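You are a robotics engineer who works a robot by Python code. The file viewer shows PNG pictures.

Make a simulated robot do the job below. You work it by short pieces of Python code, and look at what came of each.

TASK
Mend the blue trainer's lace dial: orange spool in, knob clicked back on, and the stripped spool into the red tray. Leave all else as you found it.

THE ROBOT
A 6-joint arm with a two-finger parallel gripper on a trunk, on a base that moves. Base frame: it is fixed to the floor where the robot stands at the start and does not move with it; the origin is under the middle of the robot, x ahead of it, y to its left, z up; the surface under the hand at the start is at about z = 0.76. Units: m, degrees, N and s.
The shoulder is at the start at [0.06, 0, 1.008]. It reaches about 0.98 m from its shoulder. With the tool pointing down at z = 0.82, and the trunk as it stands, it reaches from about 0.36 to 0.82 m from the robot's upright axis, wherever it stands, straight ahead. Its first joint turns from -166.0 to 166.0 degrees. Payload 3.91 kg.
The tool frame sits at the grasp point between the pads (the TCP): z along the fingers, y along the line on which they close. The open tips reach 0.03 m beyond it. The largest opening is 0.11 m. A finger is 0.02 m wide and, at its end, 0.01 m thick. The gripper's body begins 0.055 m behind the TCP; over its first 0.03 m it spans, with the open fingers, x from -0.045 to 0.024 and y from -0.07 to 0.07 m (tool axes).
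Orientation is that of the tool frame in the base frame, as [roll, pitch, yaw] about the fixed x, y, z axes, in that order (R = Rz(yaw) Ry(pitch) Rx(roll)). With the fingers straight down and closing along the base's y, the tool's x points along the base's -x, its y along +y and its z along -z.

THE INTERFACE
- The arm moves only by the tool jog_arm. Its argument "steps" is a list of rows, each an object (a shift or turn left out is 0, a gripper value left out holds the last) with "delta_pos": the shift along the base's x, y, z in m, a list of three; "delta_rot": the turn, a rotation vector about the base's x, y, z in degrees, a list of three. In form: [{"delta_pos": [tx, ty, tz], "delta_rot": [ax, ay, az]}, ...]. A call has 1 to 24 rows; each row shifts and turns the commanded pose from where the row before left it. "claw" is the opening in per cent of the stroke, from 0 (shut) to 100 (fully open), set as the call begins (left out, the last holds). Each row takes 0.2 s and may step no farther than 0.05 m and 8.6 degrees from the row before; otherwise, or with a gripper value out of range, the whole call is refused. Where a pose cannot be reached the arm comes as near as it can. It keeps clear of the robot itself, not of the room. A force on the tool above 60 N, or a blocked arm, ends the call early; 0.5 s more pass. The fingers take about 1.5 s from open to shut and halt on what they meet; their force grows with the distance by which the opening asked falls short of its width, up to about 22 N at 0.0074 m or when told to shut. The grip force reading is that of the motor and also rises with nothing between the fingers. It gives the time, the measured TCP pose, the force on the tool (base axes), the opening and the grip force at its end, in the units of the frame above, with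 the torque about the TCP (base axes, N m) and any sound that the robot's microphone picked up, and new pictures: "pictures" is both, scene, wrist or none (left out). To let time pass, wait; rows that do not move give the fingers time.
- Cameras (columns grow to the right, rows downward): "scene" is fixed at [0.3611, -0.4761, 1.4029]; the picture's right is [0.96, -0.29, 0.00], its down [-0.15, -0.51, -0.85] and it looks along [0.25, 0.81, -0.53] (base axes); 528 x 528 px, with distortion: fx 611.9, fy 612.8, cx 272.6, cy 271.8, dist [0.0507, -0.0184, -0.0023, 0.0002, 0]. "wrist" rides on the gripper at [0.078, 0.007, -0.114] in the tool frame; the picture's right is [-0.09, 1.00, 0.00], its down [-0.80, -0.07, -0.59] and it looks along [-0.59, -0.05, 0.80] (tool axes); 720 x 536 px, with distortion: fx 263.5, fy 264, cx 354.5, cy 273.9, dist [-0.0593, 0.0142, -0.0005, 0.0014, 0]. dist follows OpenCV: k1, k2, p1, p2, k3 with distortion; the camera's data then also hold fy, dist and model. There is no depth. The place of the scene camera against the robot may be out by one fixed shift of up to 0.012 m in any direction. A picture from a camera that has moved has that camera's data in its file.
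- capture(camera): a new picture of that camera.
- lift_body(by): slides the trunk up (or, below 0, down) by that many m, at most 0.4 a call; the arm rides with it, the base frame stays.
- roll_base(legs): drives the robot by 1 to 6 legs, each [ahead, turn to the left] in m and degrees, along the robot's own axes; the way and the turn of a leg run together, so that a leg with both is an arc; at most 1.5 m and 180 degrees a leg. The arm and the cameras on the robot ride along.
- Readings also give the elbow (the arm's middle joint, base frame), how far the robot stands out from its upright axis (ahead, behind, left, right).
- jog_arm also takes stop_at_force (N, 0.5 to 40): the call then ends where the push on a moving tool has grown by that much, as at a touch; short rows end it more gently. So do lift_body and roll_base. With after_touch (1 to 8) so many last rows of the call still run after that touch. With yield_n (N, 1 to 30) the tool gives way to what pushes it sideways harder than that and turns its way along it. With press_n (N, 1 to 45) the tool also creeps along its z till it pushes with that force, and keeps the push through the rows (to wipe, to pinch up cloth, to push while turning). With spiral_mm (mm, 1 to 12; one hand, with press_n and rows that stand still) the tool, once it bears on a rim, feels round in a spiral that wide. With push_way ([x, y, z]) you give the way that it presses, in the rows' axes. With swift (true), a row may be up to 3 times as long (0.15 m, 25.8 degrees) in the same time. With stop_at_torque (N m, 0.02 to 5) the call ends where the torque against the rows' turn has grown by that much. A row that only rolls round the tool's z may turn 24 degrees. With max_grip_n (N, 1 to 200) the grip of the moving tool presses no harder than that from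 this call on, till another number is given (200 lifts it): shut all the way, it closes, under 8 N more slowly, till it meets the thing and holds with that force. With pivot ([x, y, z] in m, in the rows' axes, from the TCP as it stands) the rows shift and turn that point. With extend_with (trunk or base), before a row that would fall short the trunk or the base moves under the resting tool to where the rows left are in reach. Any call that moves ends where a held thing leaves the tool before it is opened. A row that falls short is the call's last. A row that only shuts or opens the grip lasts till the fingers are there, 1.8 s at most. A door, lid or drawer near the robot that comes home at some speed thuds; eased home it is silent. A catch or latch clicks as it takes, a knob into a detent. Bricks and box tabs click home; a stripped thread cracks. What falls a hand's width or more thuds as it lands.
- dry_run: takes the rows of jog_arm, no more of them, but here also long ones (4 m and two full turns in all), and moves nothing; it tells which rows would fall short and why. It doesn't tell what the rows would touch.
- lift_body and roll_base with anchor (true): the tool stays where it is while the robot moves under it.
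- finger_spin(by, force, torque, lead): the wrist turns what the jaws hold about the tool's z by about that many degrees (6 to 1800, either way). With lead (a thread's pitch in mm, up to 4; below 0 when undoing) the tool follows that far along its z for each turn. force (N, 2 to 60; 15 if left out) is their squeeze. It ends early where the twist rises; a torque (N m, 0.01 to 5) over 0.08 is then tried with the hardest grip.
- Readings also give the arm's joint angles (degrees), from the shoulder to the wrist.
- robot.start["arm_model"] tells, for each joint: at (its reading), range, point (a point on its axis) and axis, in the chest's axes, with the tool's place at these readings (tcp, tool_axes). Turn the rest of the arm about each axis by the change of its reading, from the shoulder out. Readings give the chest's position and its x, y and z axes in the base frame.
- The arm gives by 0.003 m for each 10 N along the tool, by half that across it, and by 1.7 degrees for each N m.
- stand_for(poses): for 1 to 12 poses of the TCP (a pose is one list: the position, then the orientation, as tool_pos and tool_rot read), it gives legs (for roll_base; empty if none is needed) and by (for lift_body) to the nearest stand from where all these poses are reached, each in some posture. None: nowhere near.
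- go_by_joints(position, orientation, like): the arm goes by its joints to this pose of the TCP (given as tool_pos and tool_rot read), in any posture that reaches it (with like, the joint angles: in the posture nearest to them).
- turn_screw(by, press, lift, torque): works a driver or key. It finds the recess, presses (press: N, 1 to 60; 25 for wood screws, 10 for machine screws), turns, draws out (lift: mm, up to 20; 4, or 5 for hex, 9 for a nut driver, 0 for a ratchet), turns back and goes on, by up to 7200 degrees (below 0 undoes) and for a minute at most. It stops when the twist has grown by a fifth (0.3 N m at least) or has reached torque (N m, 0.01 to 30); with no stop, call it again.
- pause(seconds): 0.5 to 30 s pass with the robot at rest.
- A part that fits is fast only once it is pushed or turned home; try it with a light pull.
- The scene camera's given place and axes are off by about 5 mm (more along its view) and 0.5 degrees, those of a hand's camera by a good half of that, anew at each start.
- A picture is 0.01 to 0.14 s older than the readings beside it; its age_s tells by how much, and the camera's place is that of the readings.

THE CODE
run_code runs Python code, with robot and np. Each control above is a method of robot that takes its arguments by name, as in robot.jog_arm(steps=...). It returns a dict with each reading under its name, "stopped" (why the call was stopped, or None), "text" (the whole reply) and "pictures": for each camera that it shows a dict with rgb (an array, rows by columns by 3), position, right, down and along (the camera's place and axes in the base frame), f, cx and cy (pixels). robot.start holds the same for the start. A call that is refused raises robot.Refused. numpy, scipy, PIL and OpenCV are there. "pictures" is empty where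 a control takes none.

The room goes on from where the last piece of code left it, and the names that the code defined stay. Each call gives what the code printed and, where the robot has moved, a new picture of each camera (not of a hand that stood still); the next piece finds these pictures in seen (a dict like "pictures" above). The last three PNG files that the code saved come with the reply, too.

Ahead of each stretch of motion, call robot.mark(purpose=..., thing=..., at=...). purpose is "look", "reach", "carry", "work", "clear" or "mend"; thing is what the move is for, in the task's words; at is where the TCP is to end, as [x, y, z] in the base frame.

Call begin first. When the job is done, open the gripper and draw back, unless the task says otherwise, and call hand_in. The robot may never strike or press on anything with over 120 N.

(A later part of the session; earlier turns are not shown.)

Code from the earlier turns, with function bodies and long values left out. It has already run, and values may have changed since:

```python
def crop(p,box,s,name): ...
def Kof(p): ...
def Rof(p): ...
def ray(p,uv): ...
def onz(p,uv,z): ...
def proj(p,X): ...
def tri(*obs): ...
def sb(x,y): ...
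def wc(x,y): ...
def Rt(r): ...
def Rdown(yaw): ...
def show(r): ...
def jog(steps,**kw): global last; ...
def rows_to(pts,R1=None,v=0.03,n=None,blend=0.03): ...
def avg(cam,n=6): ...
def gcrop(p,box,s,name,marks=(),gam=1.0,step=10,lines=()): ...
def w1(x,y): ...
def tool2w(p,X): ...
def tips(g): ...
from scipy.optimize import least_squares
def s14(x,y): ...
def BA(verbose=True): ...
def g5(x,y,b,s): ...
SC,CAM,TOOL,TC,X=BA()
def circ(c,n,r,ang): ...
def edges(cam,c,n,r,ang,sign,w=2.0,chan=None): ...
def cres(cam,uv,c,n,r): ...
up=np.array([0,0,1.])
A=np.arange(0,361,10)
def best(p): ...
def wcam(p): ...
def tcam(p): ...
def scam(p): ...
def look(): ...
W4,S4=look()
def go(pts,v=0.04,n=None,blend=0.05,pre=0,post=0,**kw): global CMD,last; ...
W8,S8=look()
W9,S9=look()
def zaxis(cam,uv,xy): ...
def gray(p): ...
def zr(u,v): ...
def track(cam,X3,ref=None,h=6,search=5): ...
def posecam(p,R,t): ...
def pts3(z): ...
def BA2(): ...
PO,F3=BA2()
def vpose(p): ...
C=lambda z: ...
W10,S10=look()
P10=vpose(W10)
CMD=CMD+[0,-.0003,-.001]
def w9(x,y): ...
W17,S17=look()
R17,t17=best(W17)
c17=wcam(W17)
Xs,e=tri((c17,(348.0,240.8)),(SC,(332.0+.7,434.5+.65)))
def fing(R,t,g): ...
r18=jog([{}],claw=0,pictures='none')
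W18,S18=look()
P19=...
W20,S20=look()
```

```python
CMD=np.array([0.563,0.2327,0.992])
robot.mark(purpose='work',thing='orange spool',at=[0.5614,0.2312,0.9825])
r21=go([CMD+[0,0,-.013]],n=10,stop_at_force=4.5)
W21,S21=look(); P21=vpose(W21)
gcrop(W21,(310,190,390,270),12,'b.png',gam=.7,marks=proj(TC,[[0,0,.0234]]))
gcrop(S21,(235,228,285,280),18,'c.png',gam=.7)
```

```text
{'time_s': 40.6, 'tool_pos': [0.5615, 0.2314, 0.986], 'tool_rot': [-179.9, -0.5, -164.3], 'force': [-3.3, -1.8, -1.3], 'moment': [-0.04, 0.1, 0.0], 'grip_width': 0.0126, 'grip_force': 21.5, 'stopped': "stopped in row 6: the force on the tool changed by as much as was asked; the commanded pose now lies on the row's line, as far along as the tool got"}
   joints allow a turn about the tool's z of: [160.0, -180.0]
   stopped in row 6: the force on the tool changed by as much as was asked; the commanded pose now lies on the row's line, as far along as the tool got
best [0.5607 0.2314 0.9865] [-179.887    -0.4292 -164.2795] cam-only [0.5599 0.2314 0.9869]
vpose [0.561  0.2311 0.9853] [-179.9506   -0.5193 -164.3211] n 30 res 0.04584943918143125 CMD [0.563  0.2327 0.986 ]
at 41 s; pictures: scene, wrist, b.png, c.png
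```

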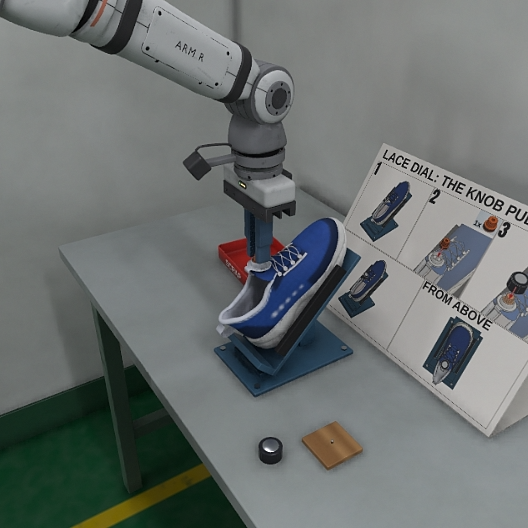

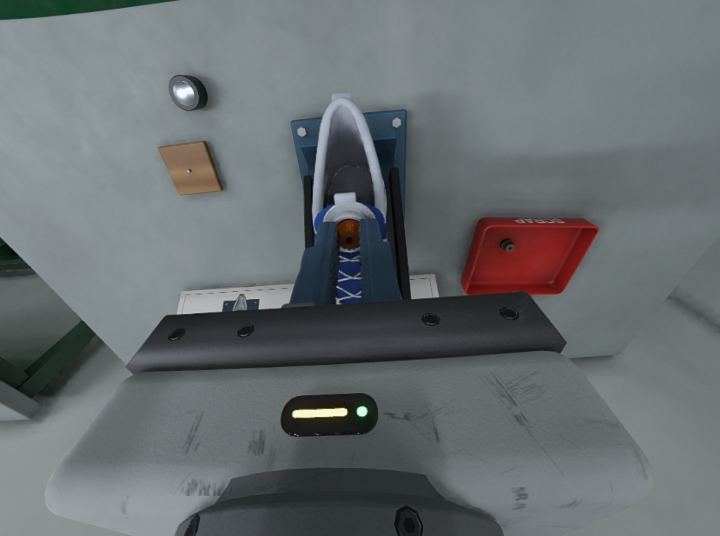

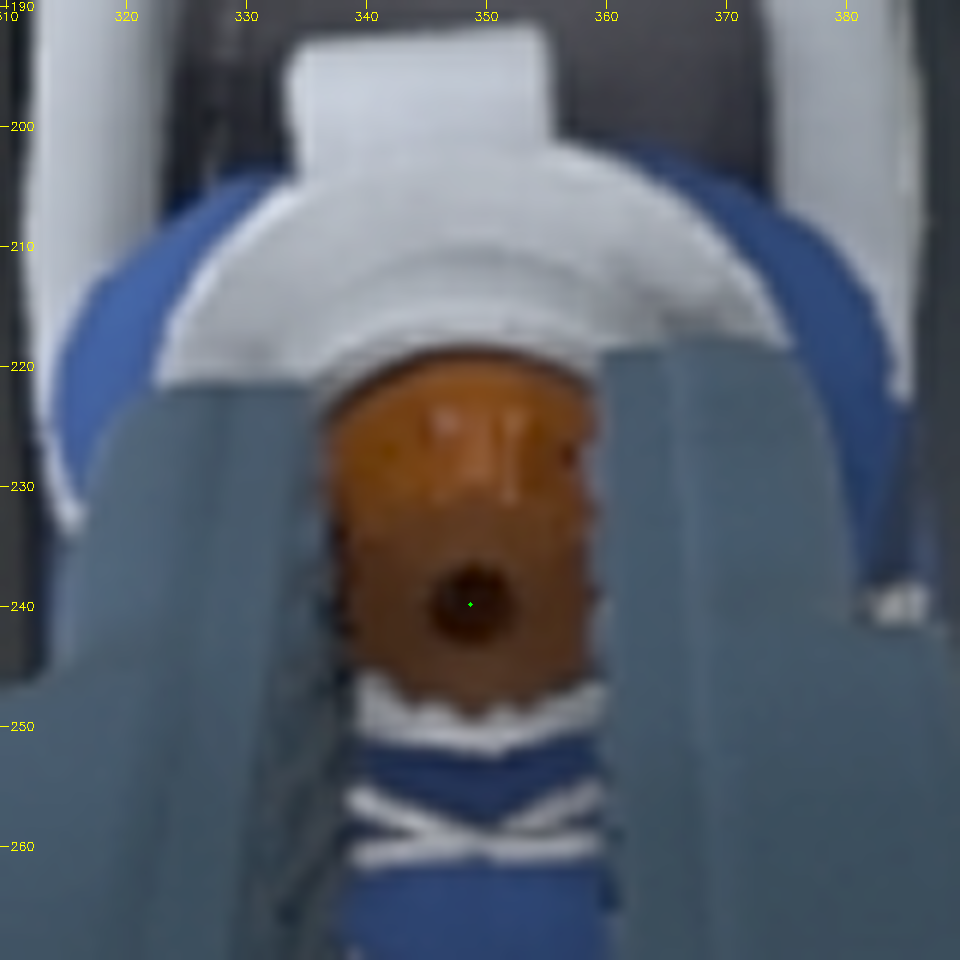

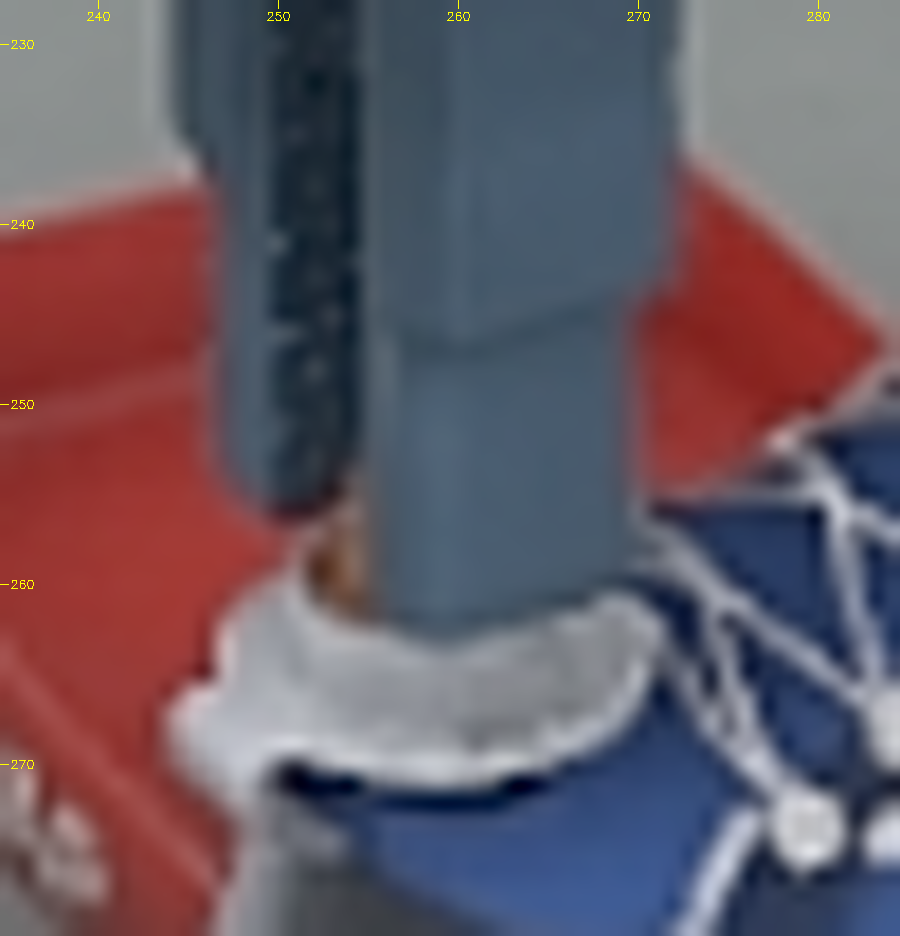

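```python
r22=jog([{'delta_pos':[-.0006,-.0003,-.0004]},{'delta_pos':[-.0005,-.0003,-.0008]}]+[{'delta_pos':[0,0,-.001]}]*5,stop_at_force=6,pictures='none')
CMD=np.array([0.5619,0.2321,r22['tool_pos'][2]])
W22,S22=look(); P22=vpose(W22)
gcrop(W22,(310,190,390,270),12,'b.png',gam=.7,marks=proj(TC,[[0,0,.0234]]))
gcrop(S22,(235,228,285,280),18,'c.png',gam=.7)
```

```text
{'time_s': 42.6, 'tool_pos': [0.5611, 0.2317, 0.9841], 'tool_rot': [179.9, -0.3, -164.3], 'force': [-0.6, 0.2, 0.8], 'moment': [-0.02, 0.03, -0.01], 'grip_width': 0.0126, 'grip_force': 22.0, 'stopped': "stopped in row 7: the force on the tool changed by as much as was asked; the commanded pose now lies on the row's line, as far along as the tool got"}
   joints allow a turn about the tool's z of: [160.0, -180.0]
   stopped in row 7: the force on the tool changed by as much as was asked; the commanded pose now lies on the row's line, as far along as the tool got
best [0.5609 0.2309 0.9843] [ 179.9887   -0.1363 -164.3508] cam-only [0.5607 0.23   0.9844]
vpose [0.5608 0.2306 0.9846] [ 179.9937   -0.2097 -164.3184] n 31 res 0.048938957536620364 CMD [0.5619 0.2321 0.9841]
at 43 s; pictures: scene, wrist, b.png, c.png
```

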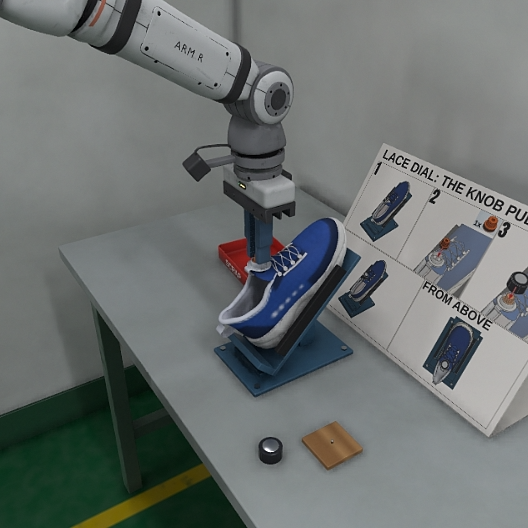

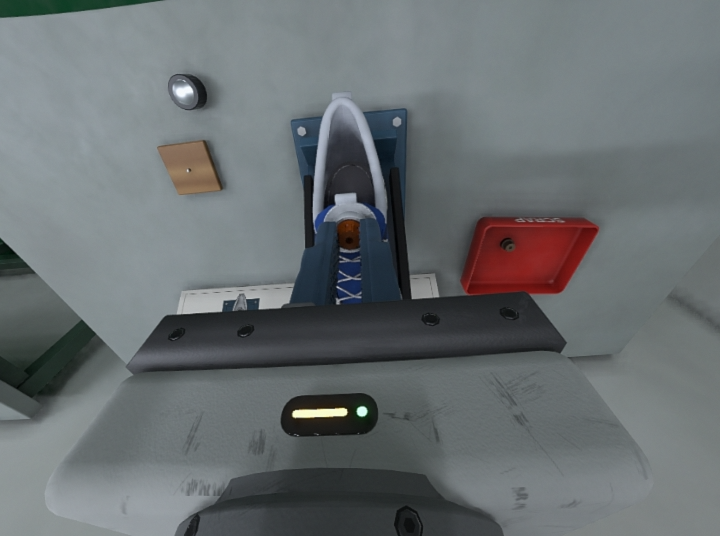

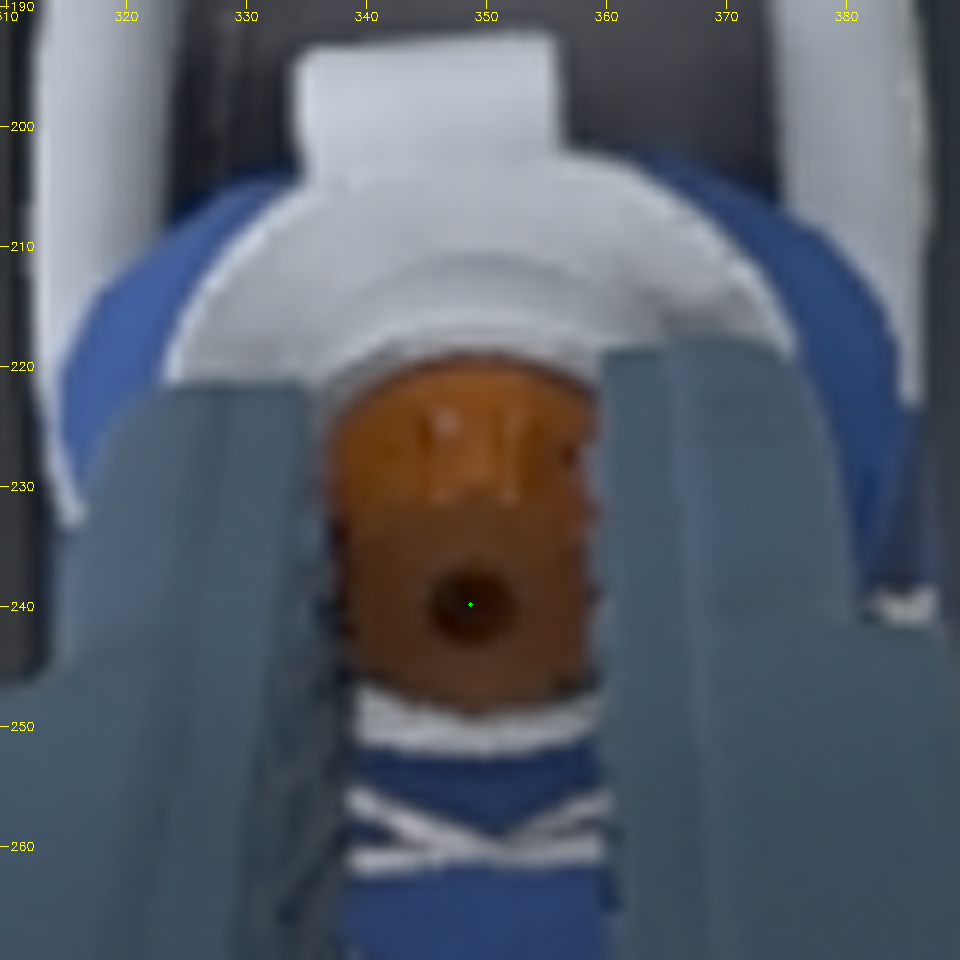

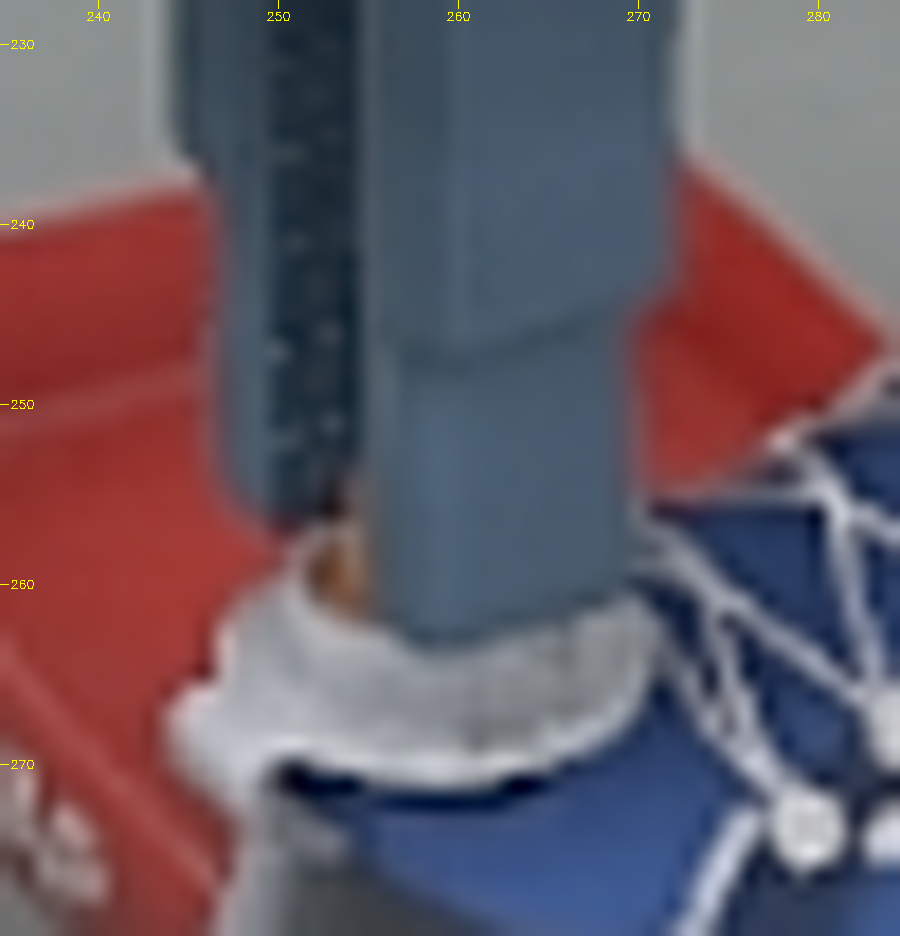

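```python
for h in (.0374,.0394): print(h,proj(SC,circ(P19[1]+[0,0,-h],up,.009,A))[:,1].max(),'seen about 260.7')
robot.mark(purpose='clear',thing='orange spool',at=[0.5612,0.2312,1.012])
r23=jog([{}],claw=39,pictures='none')
W23,S23=look(); P23=vpose(W23)
gcrop(W23,(310,190,390,270),12,'b.png',gam=.7,marks=proj(posecam(W23,*P23),C(.9592)))
gcrop(S23,(235,228,285,280),18,'c.png',gam=.7,marks=[(258.5,254.8)])
gcrop(S9,(235,228,285,280),18,'a.png',gam=.7,marks=[(258.5,254.8)])
```

```text
0.0374 258.95597147354107 seen about 260.7
0.0394 260.17422349406024 seen about 260.7
{'time_s': 43.6, 'tool_pos': [0.5616, 0.2296, 0.9848], 'tool_rot': [179.9, -0.3, -164.3], 'force': [-0.6, 0.2, 0.9], 'moment': [0.0, -0.02, 0.02], 'grip_width': 0.0426, 'grip_force': 0.0, 'stopped': None}
   mean force: [0.05, 0.36, 0.09]
   joints allow a turn about the tool's z of: [160.0, -180.0]
best [0.5615 0.2293 0.9849] [ 179.9986   -0.1487 -164.3262] cam-only [0.5615 0.2291 0.9851]
vpose [0.5606 0.2296 0.9844] [-179.9987   -0.2239 -164.3129] n 41 res 0.06004113539998457 CMD [0.5619 0.2321 0.9841]
at 44 s; pictures: scene, wrist, b.png, c.png, a.png
```

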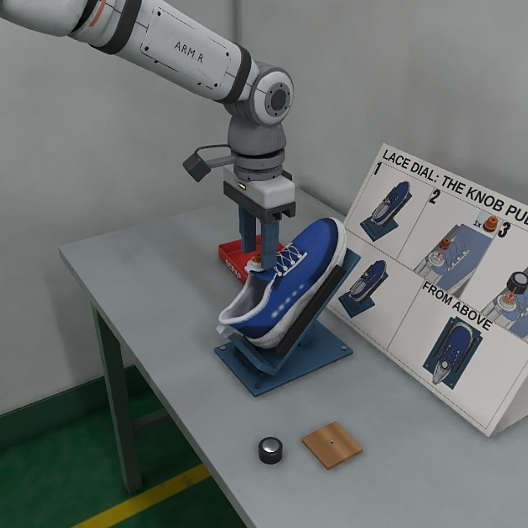

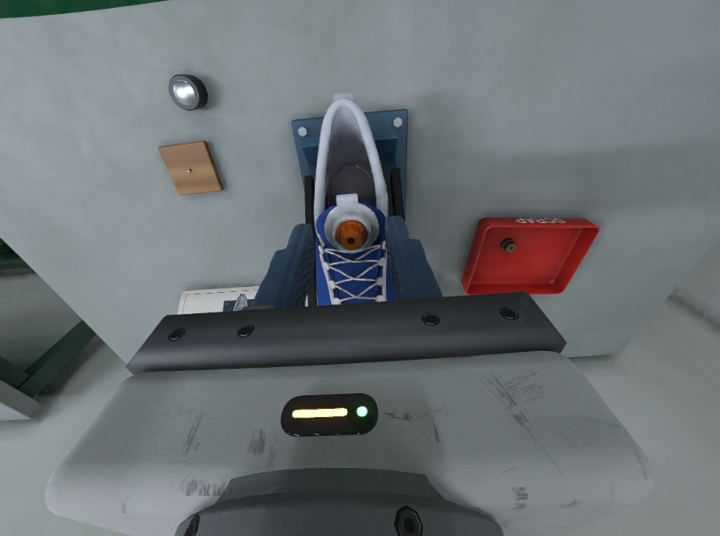

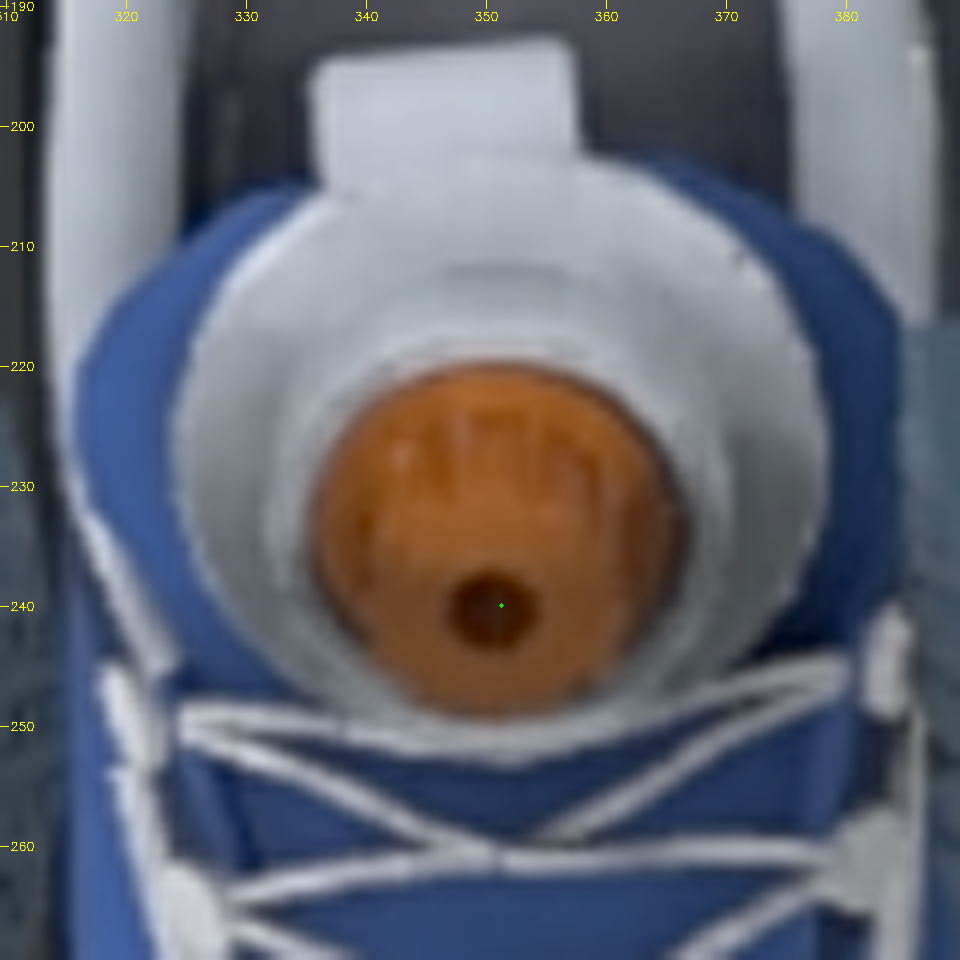

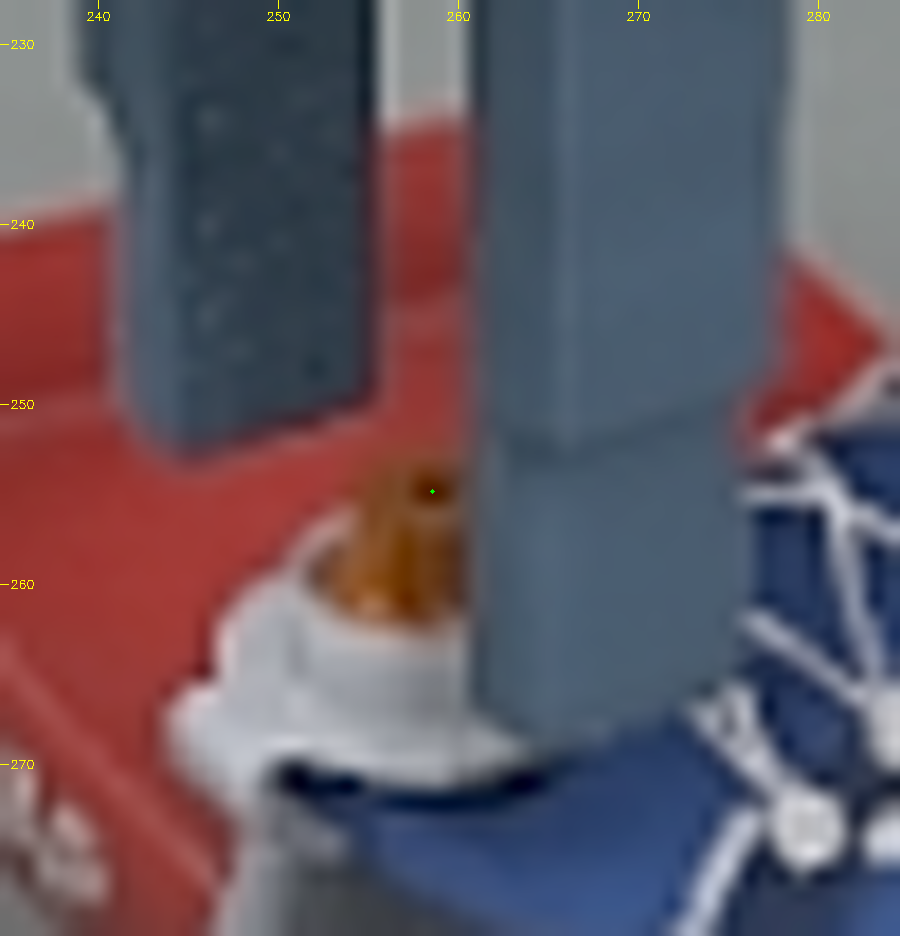

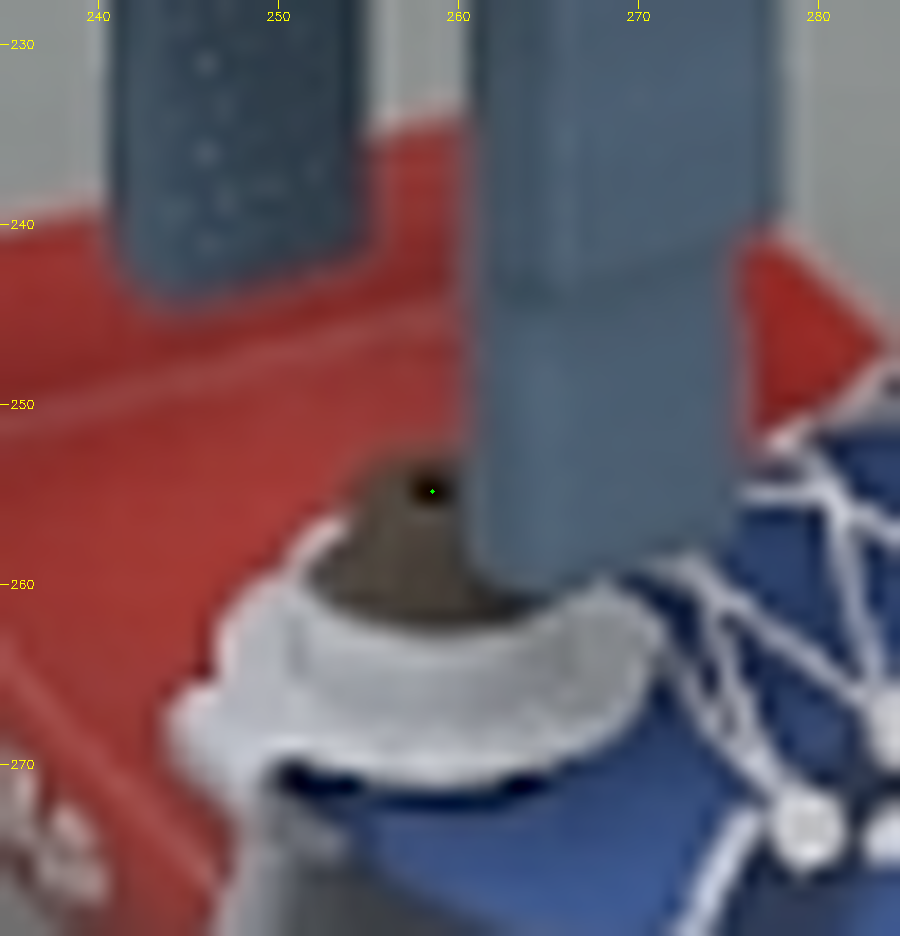

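```python
CMD=np.array([0.5612,0.2305,0.9843])
robot.mark(purpose='reach',thing='knob',at=[0.5218,0.0471,0.7935])
r24=go([[CMD[0],CMD[1],1.02],[0.5218,0.0471,1.02],[0.5218,0.0471,0.815]],blend=0.07)
W24,S24=look()
def disc(p,zguess):
    cam=tcam(p); c=np.array([0,0,zguess]); ang=np.arange(0,360,10.)
    for w in (4,2):
        e=edges(cam,c,up,.011,ang,-1,w=w)
        s=least_squares(lambda x:cres(cam,e,np.array([x[0],x[1],zguess]),up,x[2]),[c[0]+1e-4,c[1]+1e-4,.011],jac=lambda x:np.array([(cres(cam,e,np.array([x[0]+d[0],x[1]+d[1],zguess]),up,x[2]+d[2])-cres(cam,e,np.array([x[0],x[1],zguess]),up,x[2]))/5e-5 for d in np.eye(3)*5e-5]).T,loss='soft_l1',f_scale=.3)
        c=np.array([s.x[0],s.x[1],zguess])
    return c,s.x[2],np.median(np.abs(s.fun))
print('ref',disc(W4,.0165),disc(W8,.0165)); print('now',disc(W24,best(W24)[1][2]-.777))
gcrop(W24,(295,175,405,275),9,'a.png',gam=.7,marks=proj(TC,[[0,0,best(W24)[1][2]-.777]]))
```

```text
{'time_s': 46.6, 'tool_pos': [0.5217, 0.0477, 0.813], 'tool_rot': [179.9, -0.3, -164.3], 'force': [-0.4, -1.1, -0.1], 'moment': [0.0, -0.04, -0.01], 'grip_width': 0.0426, 'grip_force': 0.0, 'stopped': None}
   joints allow a turn about the tool's z of: [180.0, -160.0]
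best [0.5217 0.0474 0.8137] [ 179.9869   -0.1757 -164.3786] cam-only [0.5217 0.0471 0.8144]
ref (array([ 0.    , -0.0001,  0.0165]), np.float64(0.011015042390117042), np.float64(0.07764243916753744)) (array([-0.0001, -0.0001,  0.0165]), np.float64(0.01104111495215), np.float64(0.11410491751182036))
now (array([-0.001 , -0.0003,  0.0367]), np.float64(0.010976592458957182), np.float64(0.13207996260262164))
at 47 s; pictures: scene, wrist, a.png
```

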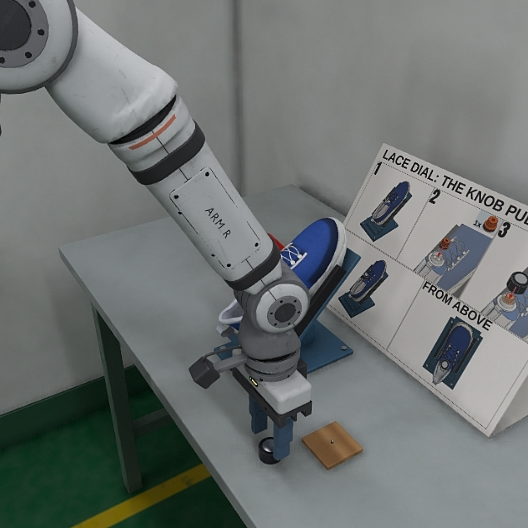

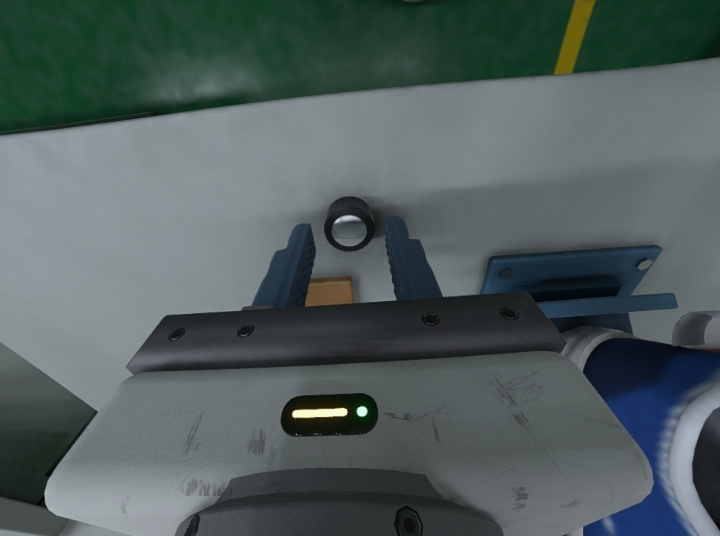

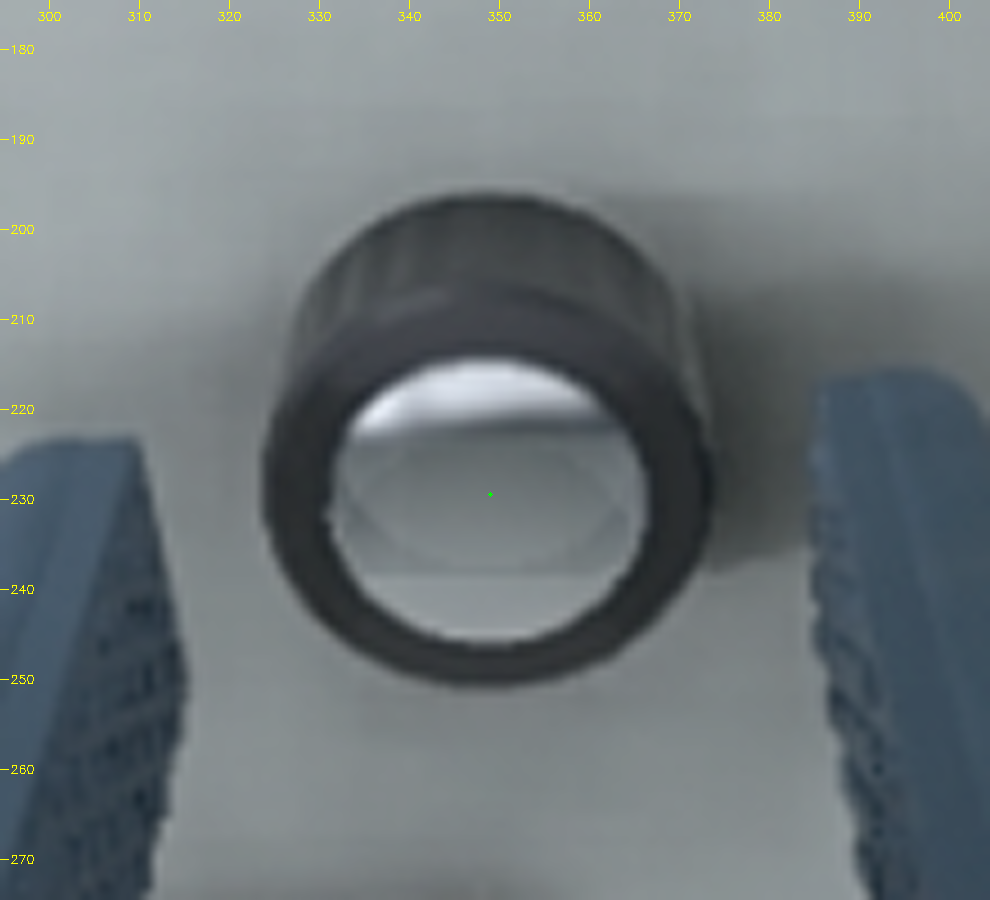

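```python
r25=go([CMD+[.001,0,-.0198]],n=4,post=1)
r26=jog([{}],claw=0,pictures='none')
W26,S26=look(); print(disc(W26,best(W26)[1][2]-.777))
gcrop(W26,(295,185,405,275),9,'a.png',gam=.7,marks=proj(TC,[[0,0,.0165]]))
if .029<r26['grip_width']<.033 and r26['grip_force']>15:
    robot.mark(purpose='carry',thing='knob',at=[0.5615,0.2312,0.98])
    r27=go([[CMD[0],CMD[1],1.022],[0.5622,0.2318,1.022],[0.5622,0.2318,1.001]],blend=0.07,post=1)
    W27,S27=look(); P27=vpose(W27); print(disc(W27,.0165))
    gcrop(W27,(295,175,405,275),9,'b.png',gam=.7,marks=proj(TC,[[0,0,.0165]]))
    gcrop(S27,(235,225,285,280),16,'c.png',gam=.7,lines=[proj(SC,circ(P27[1]+[0,0,-.0345],up,.0157,A)),proj(SC,circ(P27[1]+[0,0,-.0165],up,.011,A))])
```

```text
{'time_s': 47.8, 'tool_pos': [0.5223, 0.0475, 0.793], 'tool_rot': [179.9, -0.3, -164.3], 'force': [-0.5, 0.4, -0.3], 'moment': [0.01, 0.03, -0.02], 'grip_width': 0.0426, 'grip_force': 0.1, 'stopped': None}
   joints allow a turn about the tool's z of: [180.0, -160.0]
{'time_s': 48.8, 'tool_pos': [0.5226, 0.0475, 0.7934], 'tool_rot': [179.9, -0.3, -164.3], 'force': [-0.9, 0.4, -0.5], 'moment': [0.03, 0.04, 0.01], 'grip_width': 0.0314, 'grip_force': 21.3, 'stopped': None}
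   mean force: [-0.14, 0.25, 0.05]
   joints allow a turn about the tool's z of: [180.0, -160.0]
best [0.5226 0.047  0.7941] [-179.9895   -0.2365 -164.3714] cam-only [0.5225 0.0465 0.7948]
(array([ 0.0001, -0.0002,  0.0171]), np.float64(0.011086069195267815), np.float64(0.15208869366370542))
{'time_s': 52.0, 'tool_pos': [0.56, 0.2314, 1.0016], 'tool_rot': [179.9, -0.3, -164.3], 'force': [0.3, 0.4, -0.3], 'moment': [0.0, 0.03, 0.0], 'grip_width': 0.0314, 'grip_force': 22.0, 'stopped': None}
   joints allow a turn about the tool's z of: [160.0, -180.0]
best [0.5598 0.2316 1.0018] [-179.9835   -0.1981 -164.2821] cam-only [0.5595 0.2319 1.002 ]
vpose [0.5601 0.2313 1.0019] [ 179.9861   -0.2568 -164.3412] n 43 res 0.04280472849507384 CMD [0.5622 0.2318 1.001 ]
(array([ 0.0005, -0.0002,  0.0165]), np.float64(0.011060485571633255), np.float64(0.0890308858504619))
at 52 s; pictures: scene, wrist, a.png, b.png, c.png
```

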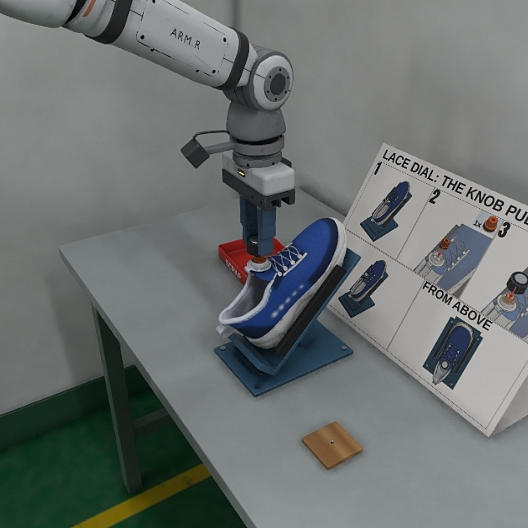

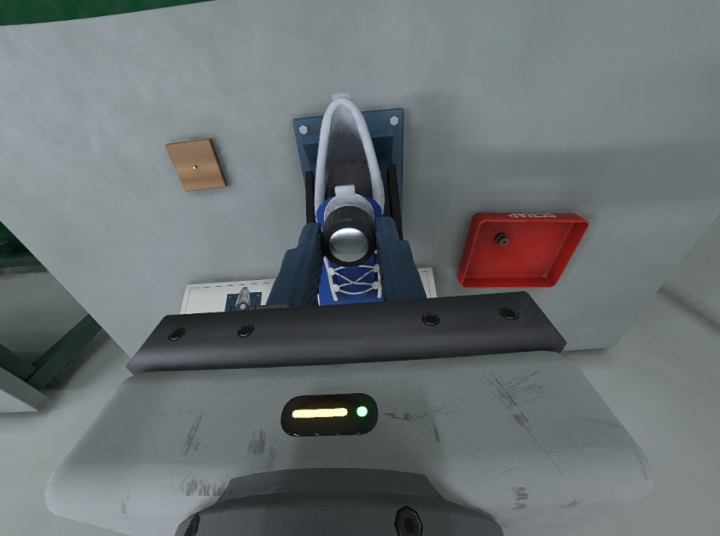

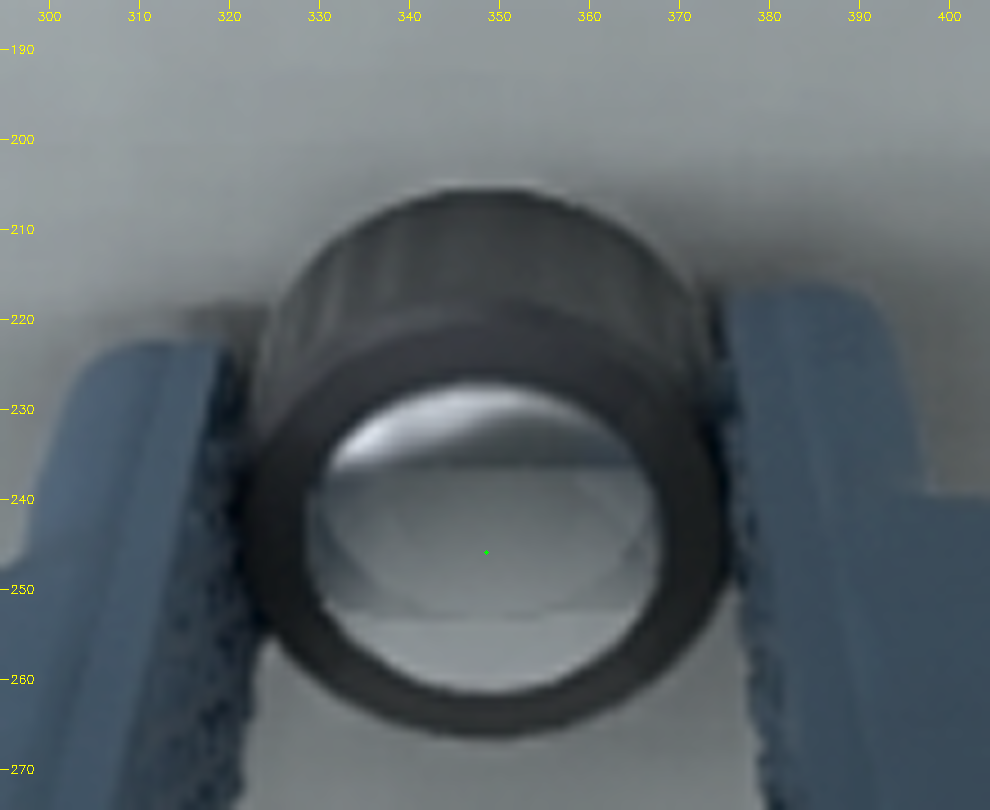

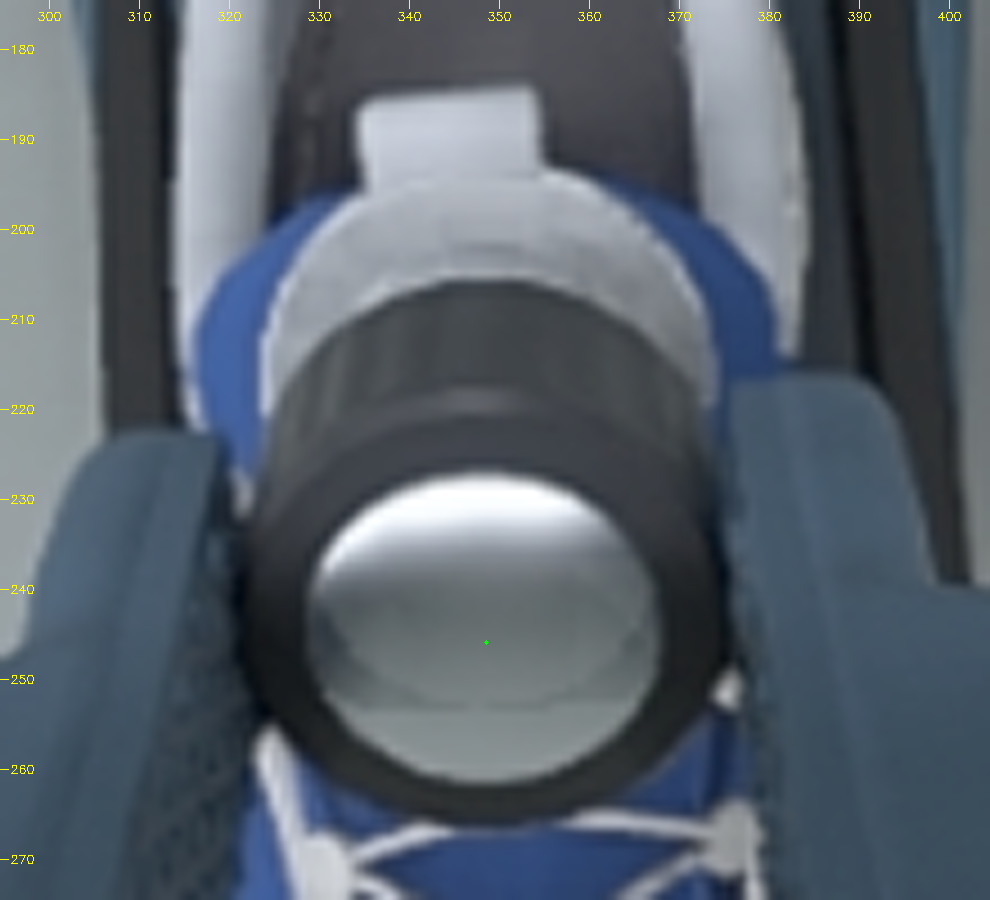

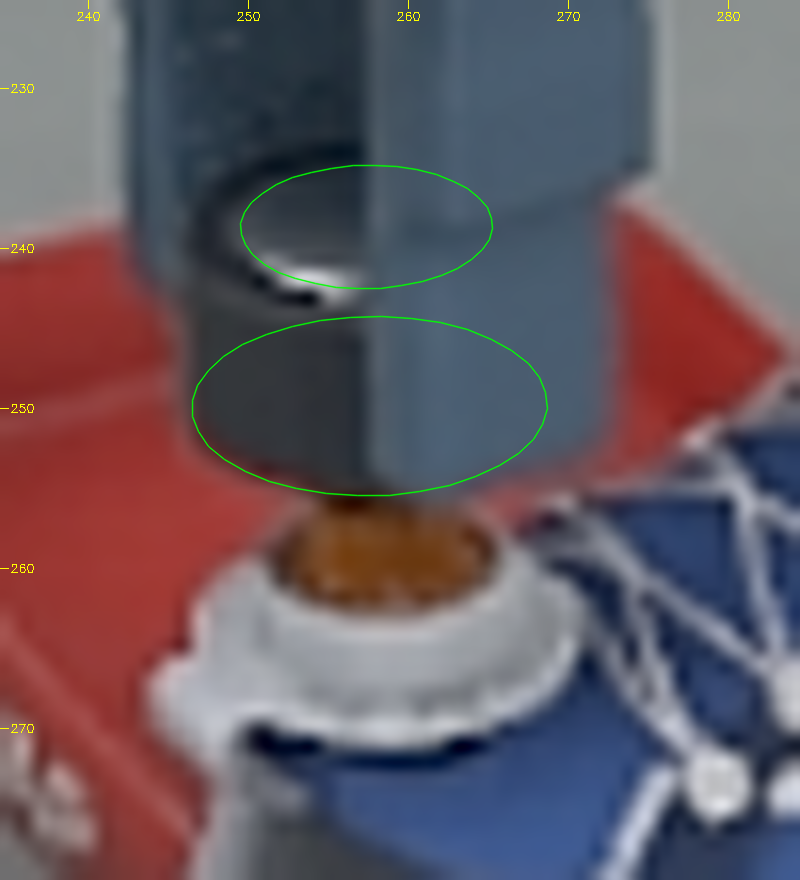

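```python
r28=go([CMD+[.0014,0,-.005],CMD+[.0015,0,-.013]],n=4,blend=.003,stop_at_force=5)
W28,S28=look(); P28=vpose(W28); print(disc(W28,.0165))
gcrop(S28,(235,225,285,280),16,'c.png',gam=.7)
```

```text
{'time_s': 53.2, 'tool_pos': [0.5615, 0.2302, 0.9881], 'tool_rot': [179.9, -0.3, -164.3], 'force': [0.1, -0.4, 0.1], 'moment': [0.01, -0.02, 0.03], 'grip_width': 0.0314, 'grip_force': 22.3, 'stopped': None}
   joints allow a turn about the tool's z of: [160.0, -180.0]
best [0.5617 0.2302 0.9887] [-179.9962   -0.2239 -164.291 ] cam-only [0.5619 0.2303 0.9894]
vpose [0.562  0.2308 0.9888] [ 179.9888   -0.2515 -164.3257] n 44 res 0.06302097954949915 CMD [0.5637 0.2318 0.988 ]
(array([ 0.0005, -0.0002,  0.0165]), np.float64(0.011062046960873179), np.float64(0.1009195444400812))
at 53 s; pictures: scene, wrist, c.png
```

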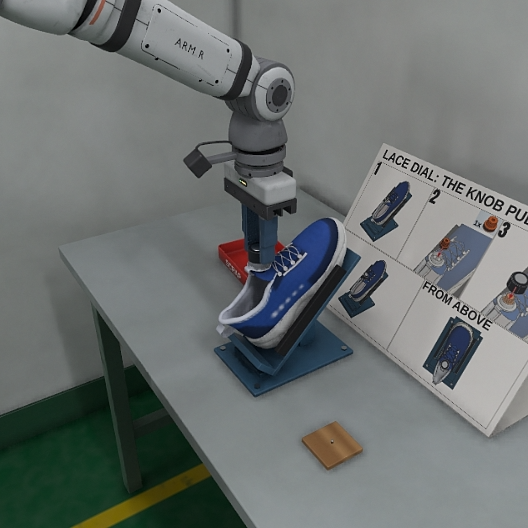

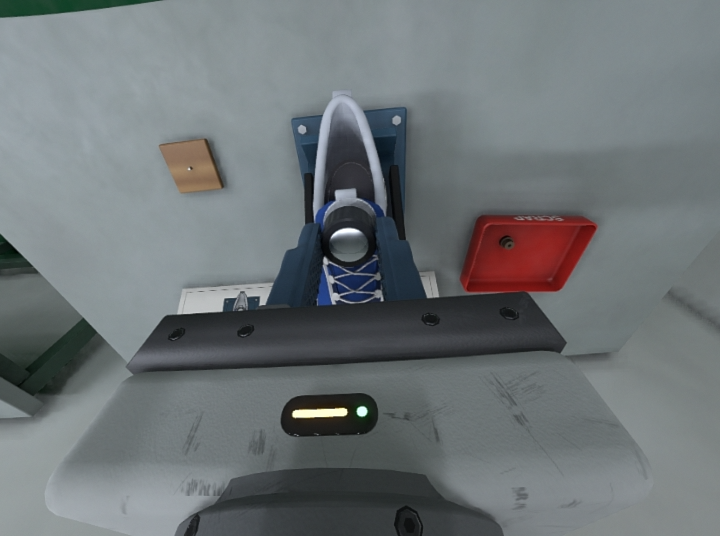

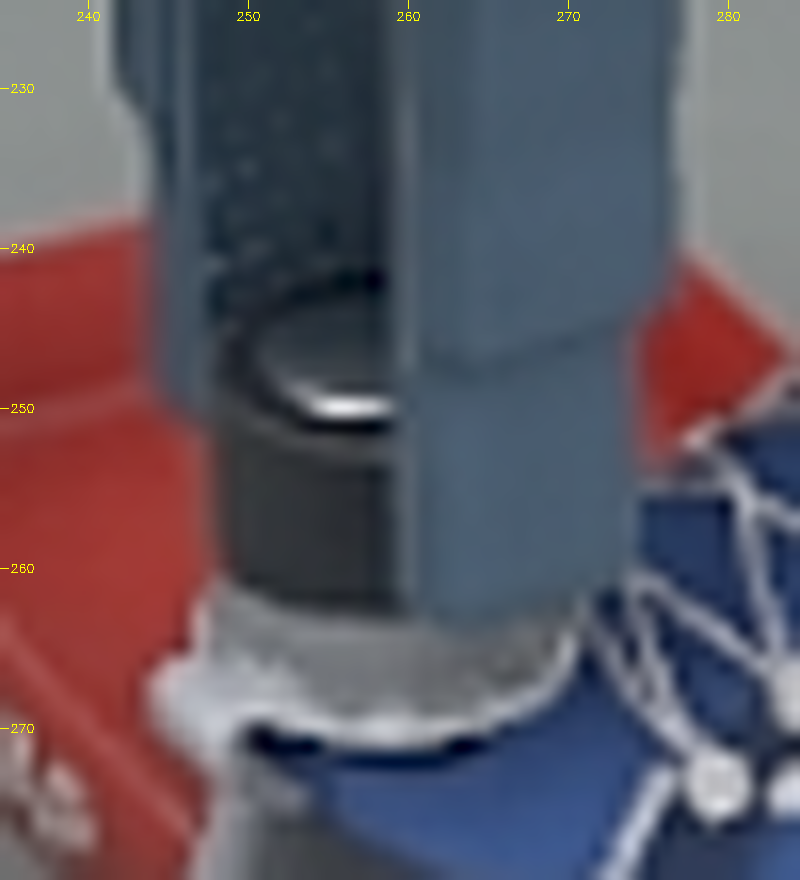

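```python
robot.mark(purpose='work',thing='knob',at=[0.5618,0.2312,0.9793])
r29=jog([{'delta_pos':[-.0002,.0003,-.002]},{'delta_pos':[0,0,-.002]},{'delta_pos':[0,0,-.002]}]+[{'delta_pos':[0,0,-.0013]}]*9,stop_at_force=24,pictures='none')
W29,S29=look(); P29=vpose(W29); print(disc(W29,.0165))
gcrop(W29,(295,185,405,275),10,'a.png',gam=.7,marks=proj(TC,[[0,0,.0165]]))
gcrop(S29,(235,230,285,280),16,'b.png',gam=.7)
gcrop(S4,(235,230,285,280),16,'c.png',gam=.7)
```

```text
{'time_s': 55.8, 'tool_pos': [0.563, 0.2307, 0.979], 'tool_rot': [179.9, -0.2, -164.3], 'force': [-3.7, 0.6, 16.2], 'moment': [-0.02, 0.11, -0.01], 'grip_width': 0.0314, 'grip_force': 21.6, 'stopped': None}
   joints allow a turn about the tool's z of: [160.0, -180.0]
   heard: snap
best [0.5626 0.2311 0.9794] [ 179.9275   -0.0718 -164.2761] cam-only [0.5622 0.2315 0.9798]
vpose [0.5624 0.2314 0.9789] [ 179.938    -0.1028 -164.3056] n 30 res 0.0648767493889153 CMD [0.5637 0.2318 0.988 ]
(array([ 0.0005, -0.0002,  0.0165]), np.float64(0.011060104610843498), np.float64(0.12150586805259425))
at 56 s; pictures: scene, wrist, a.png, b.png, c.png
```

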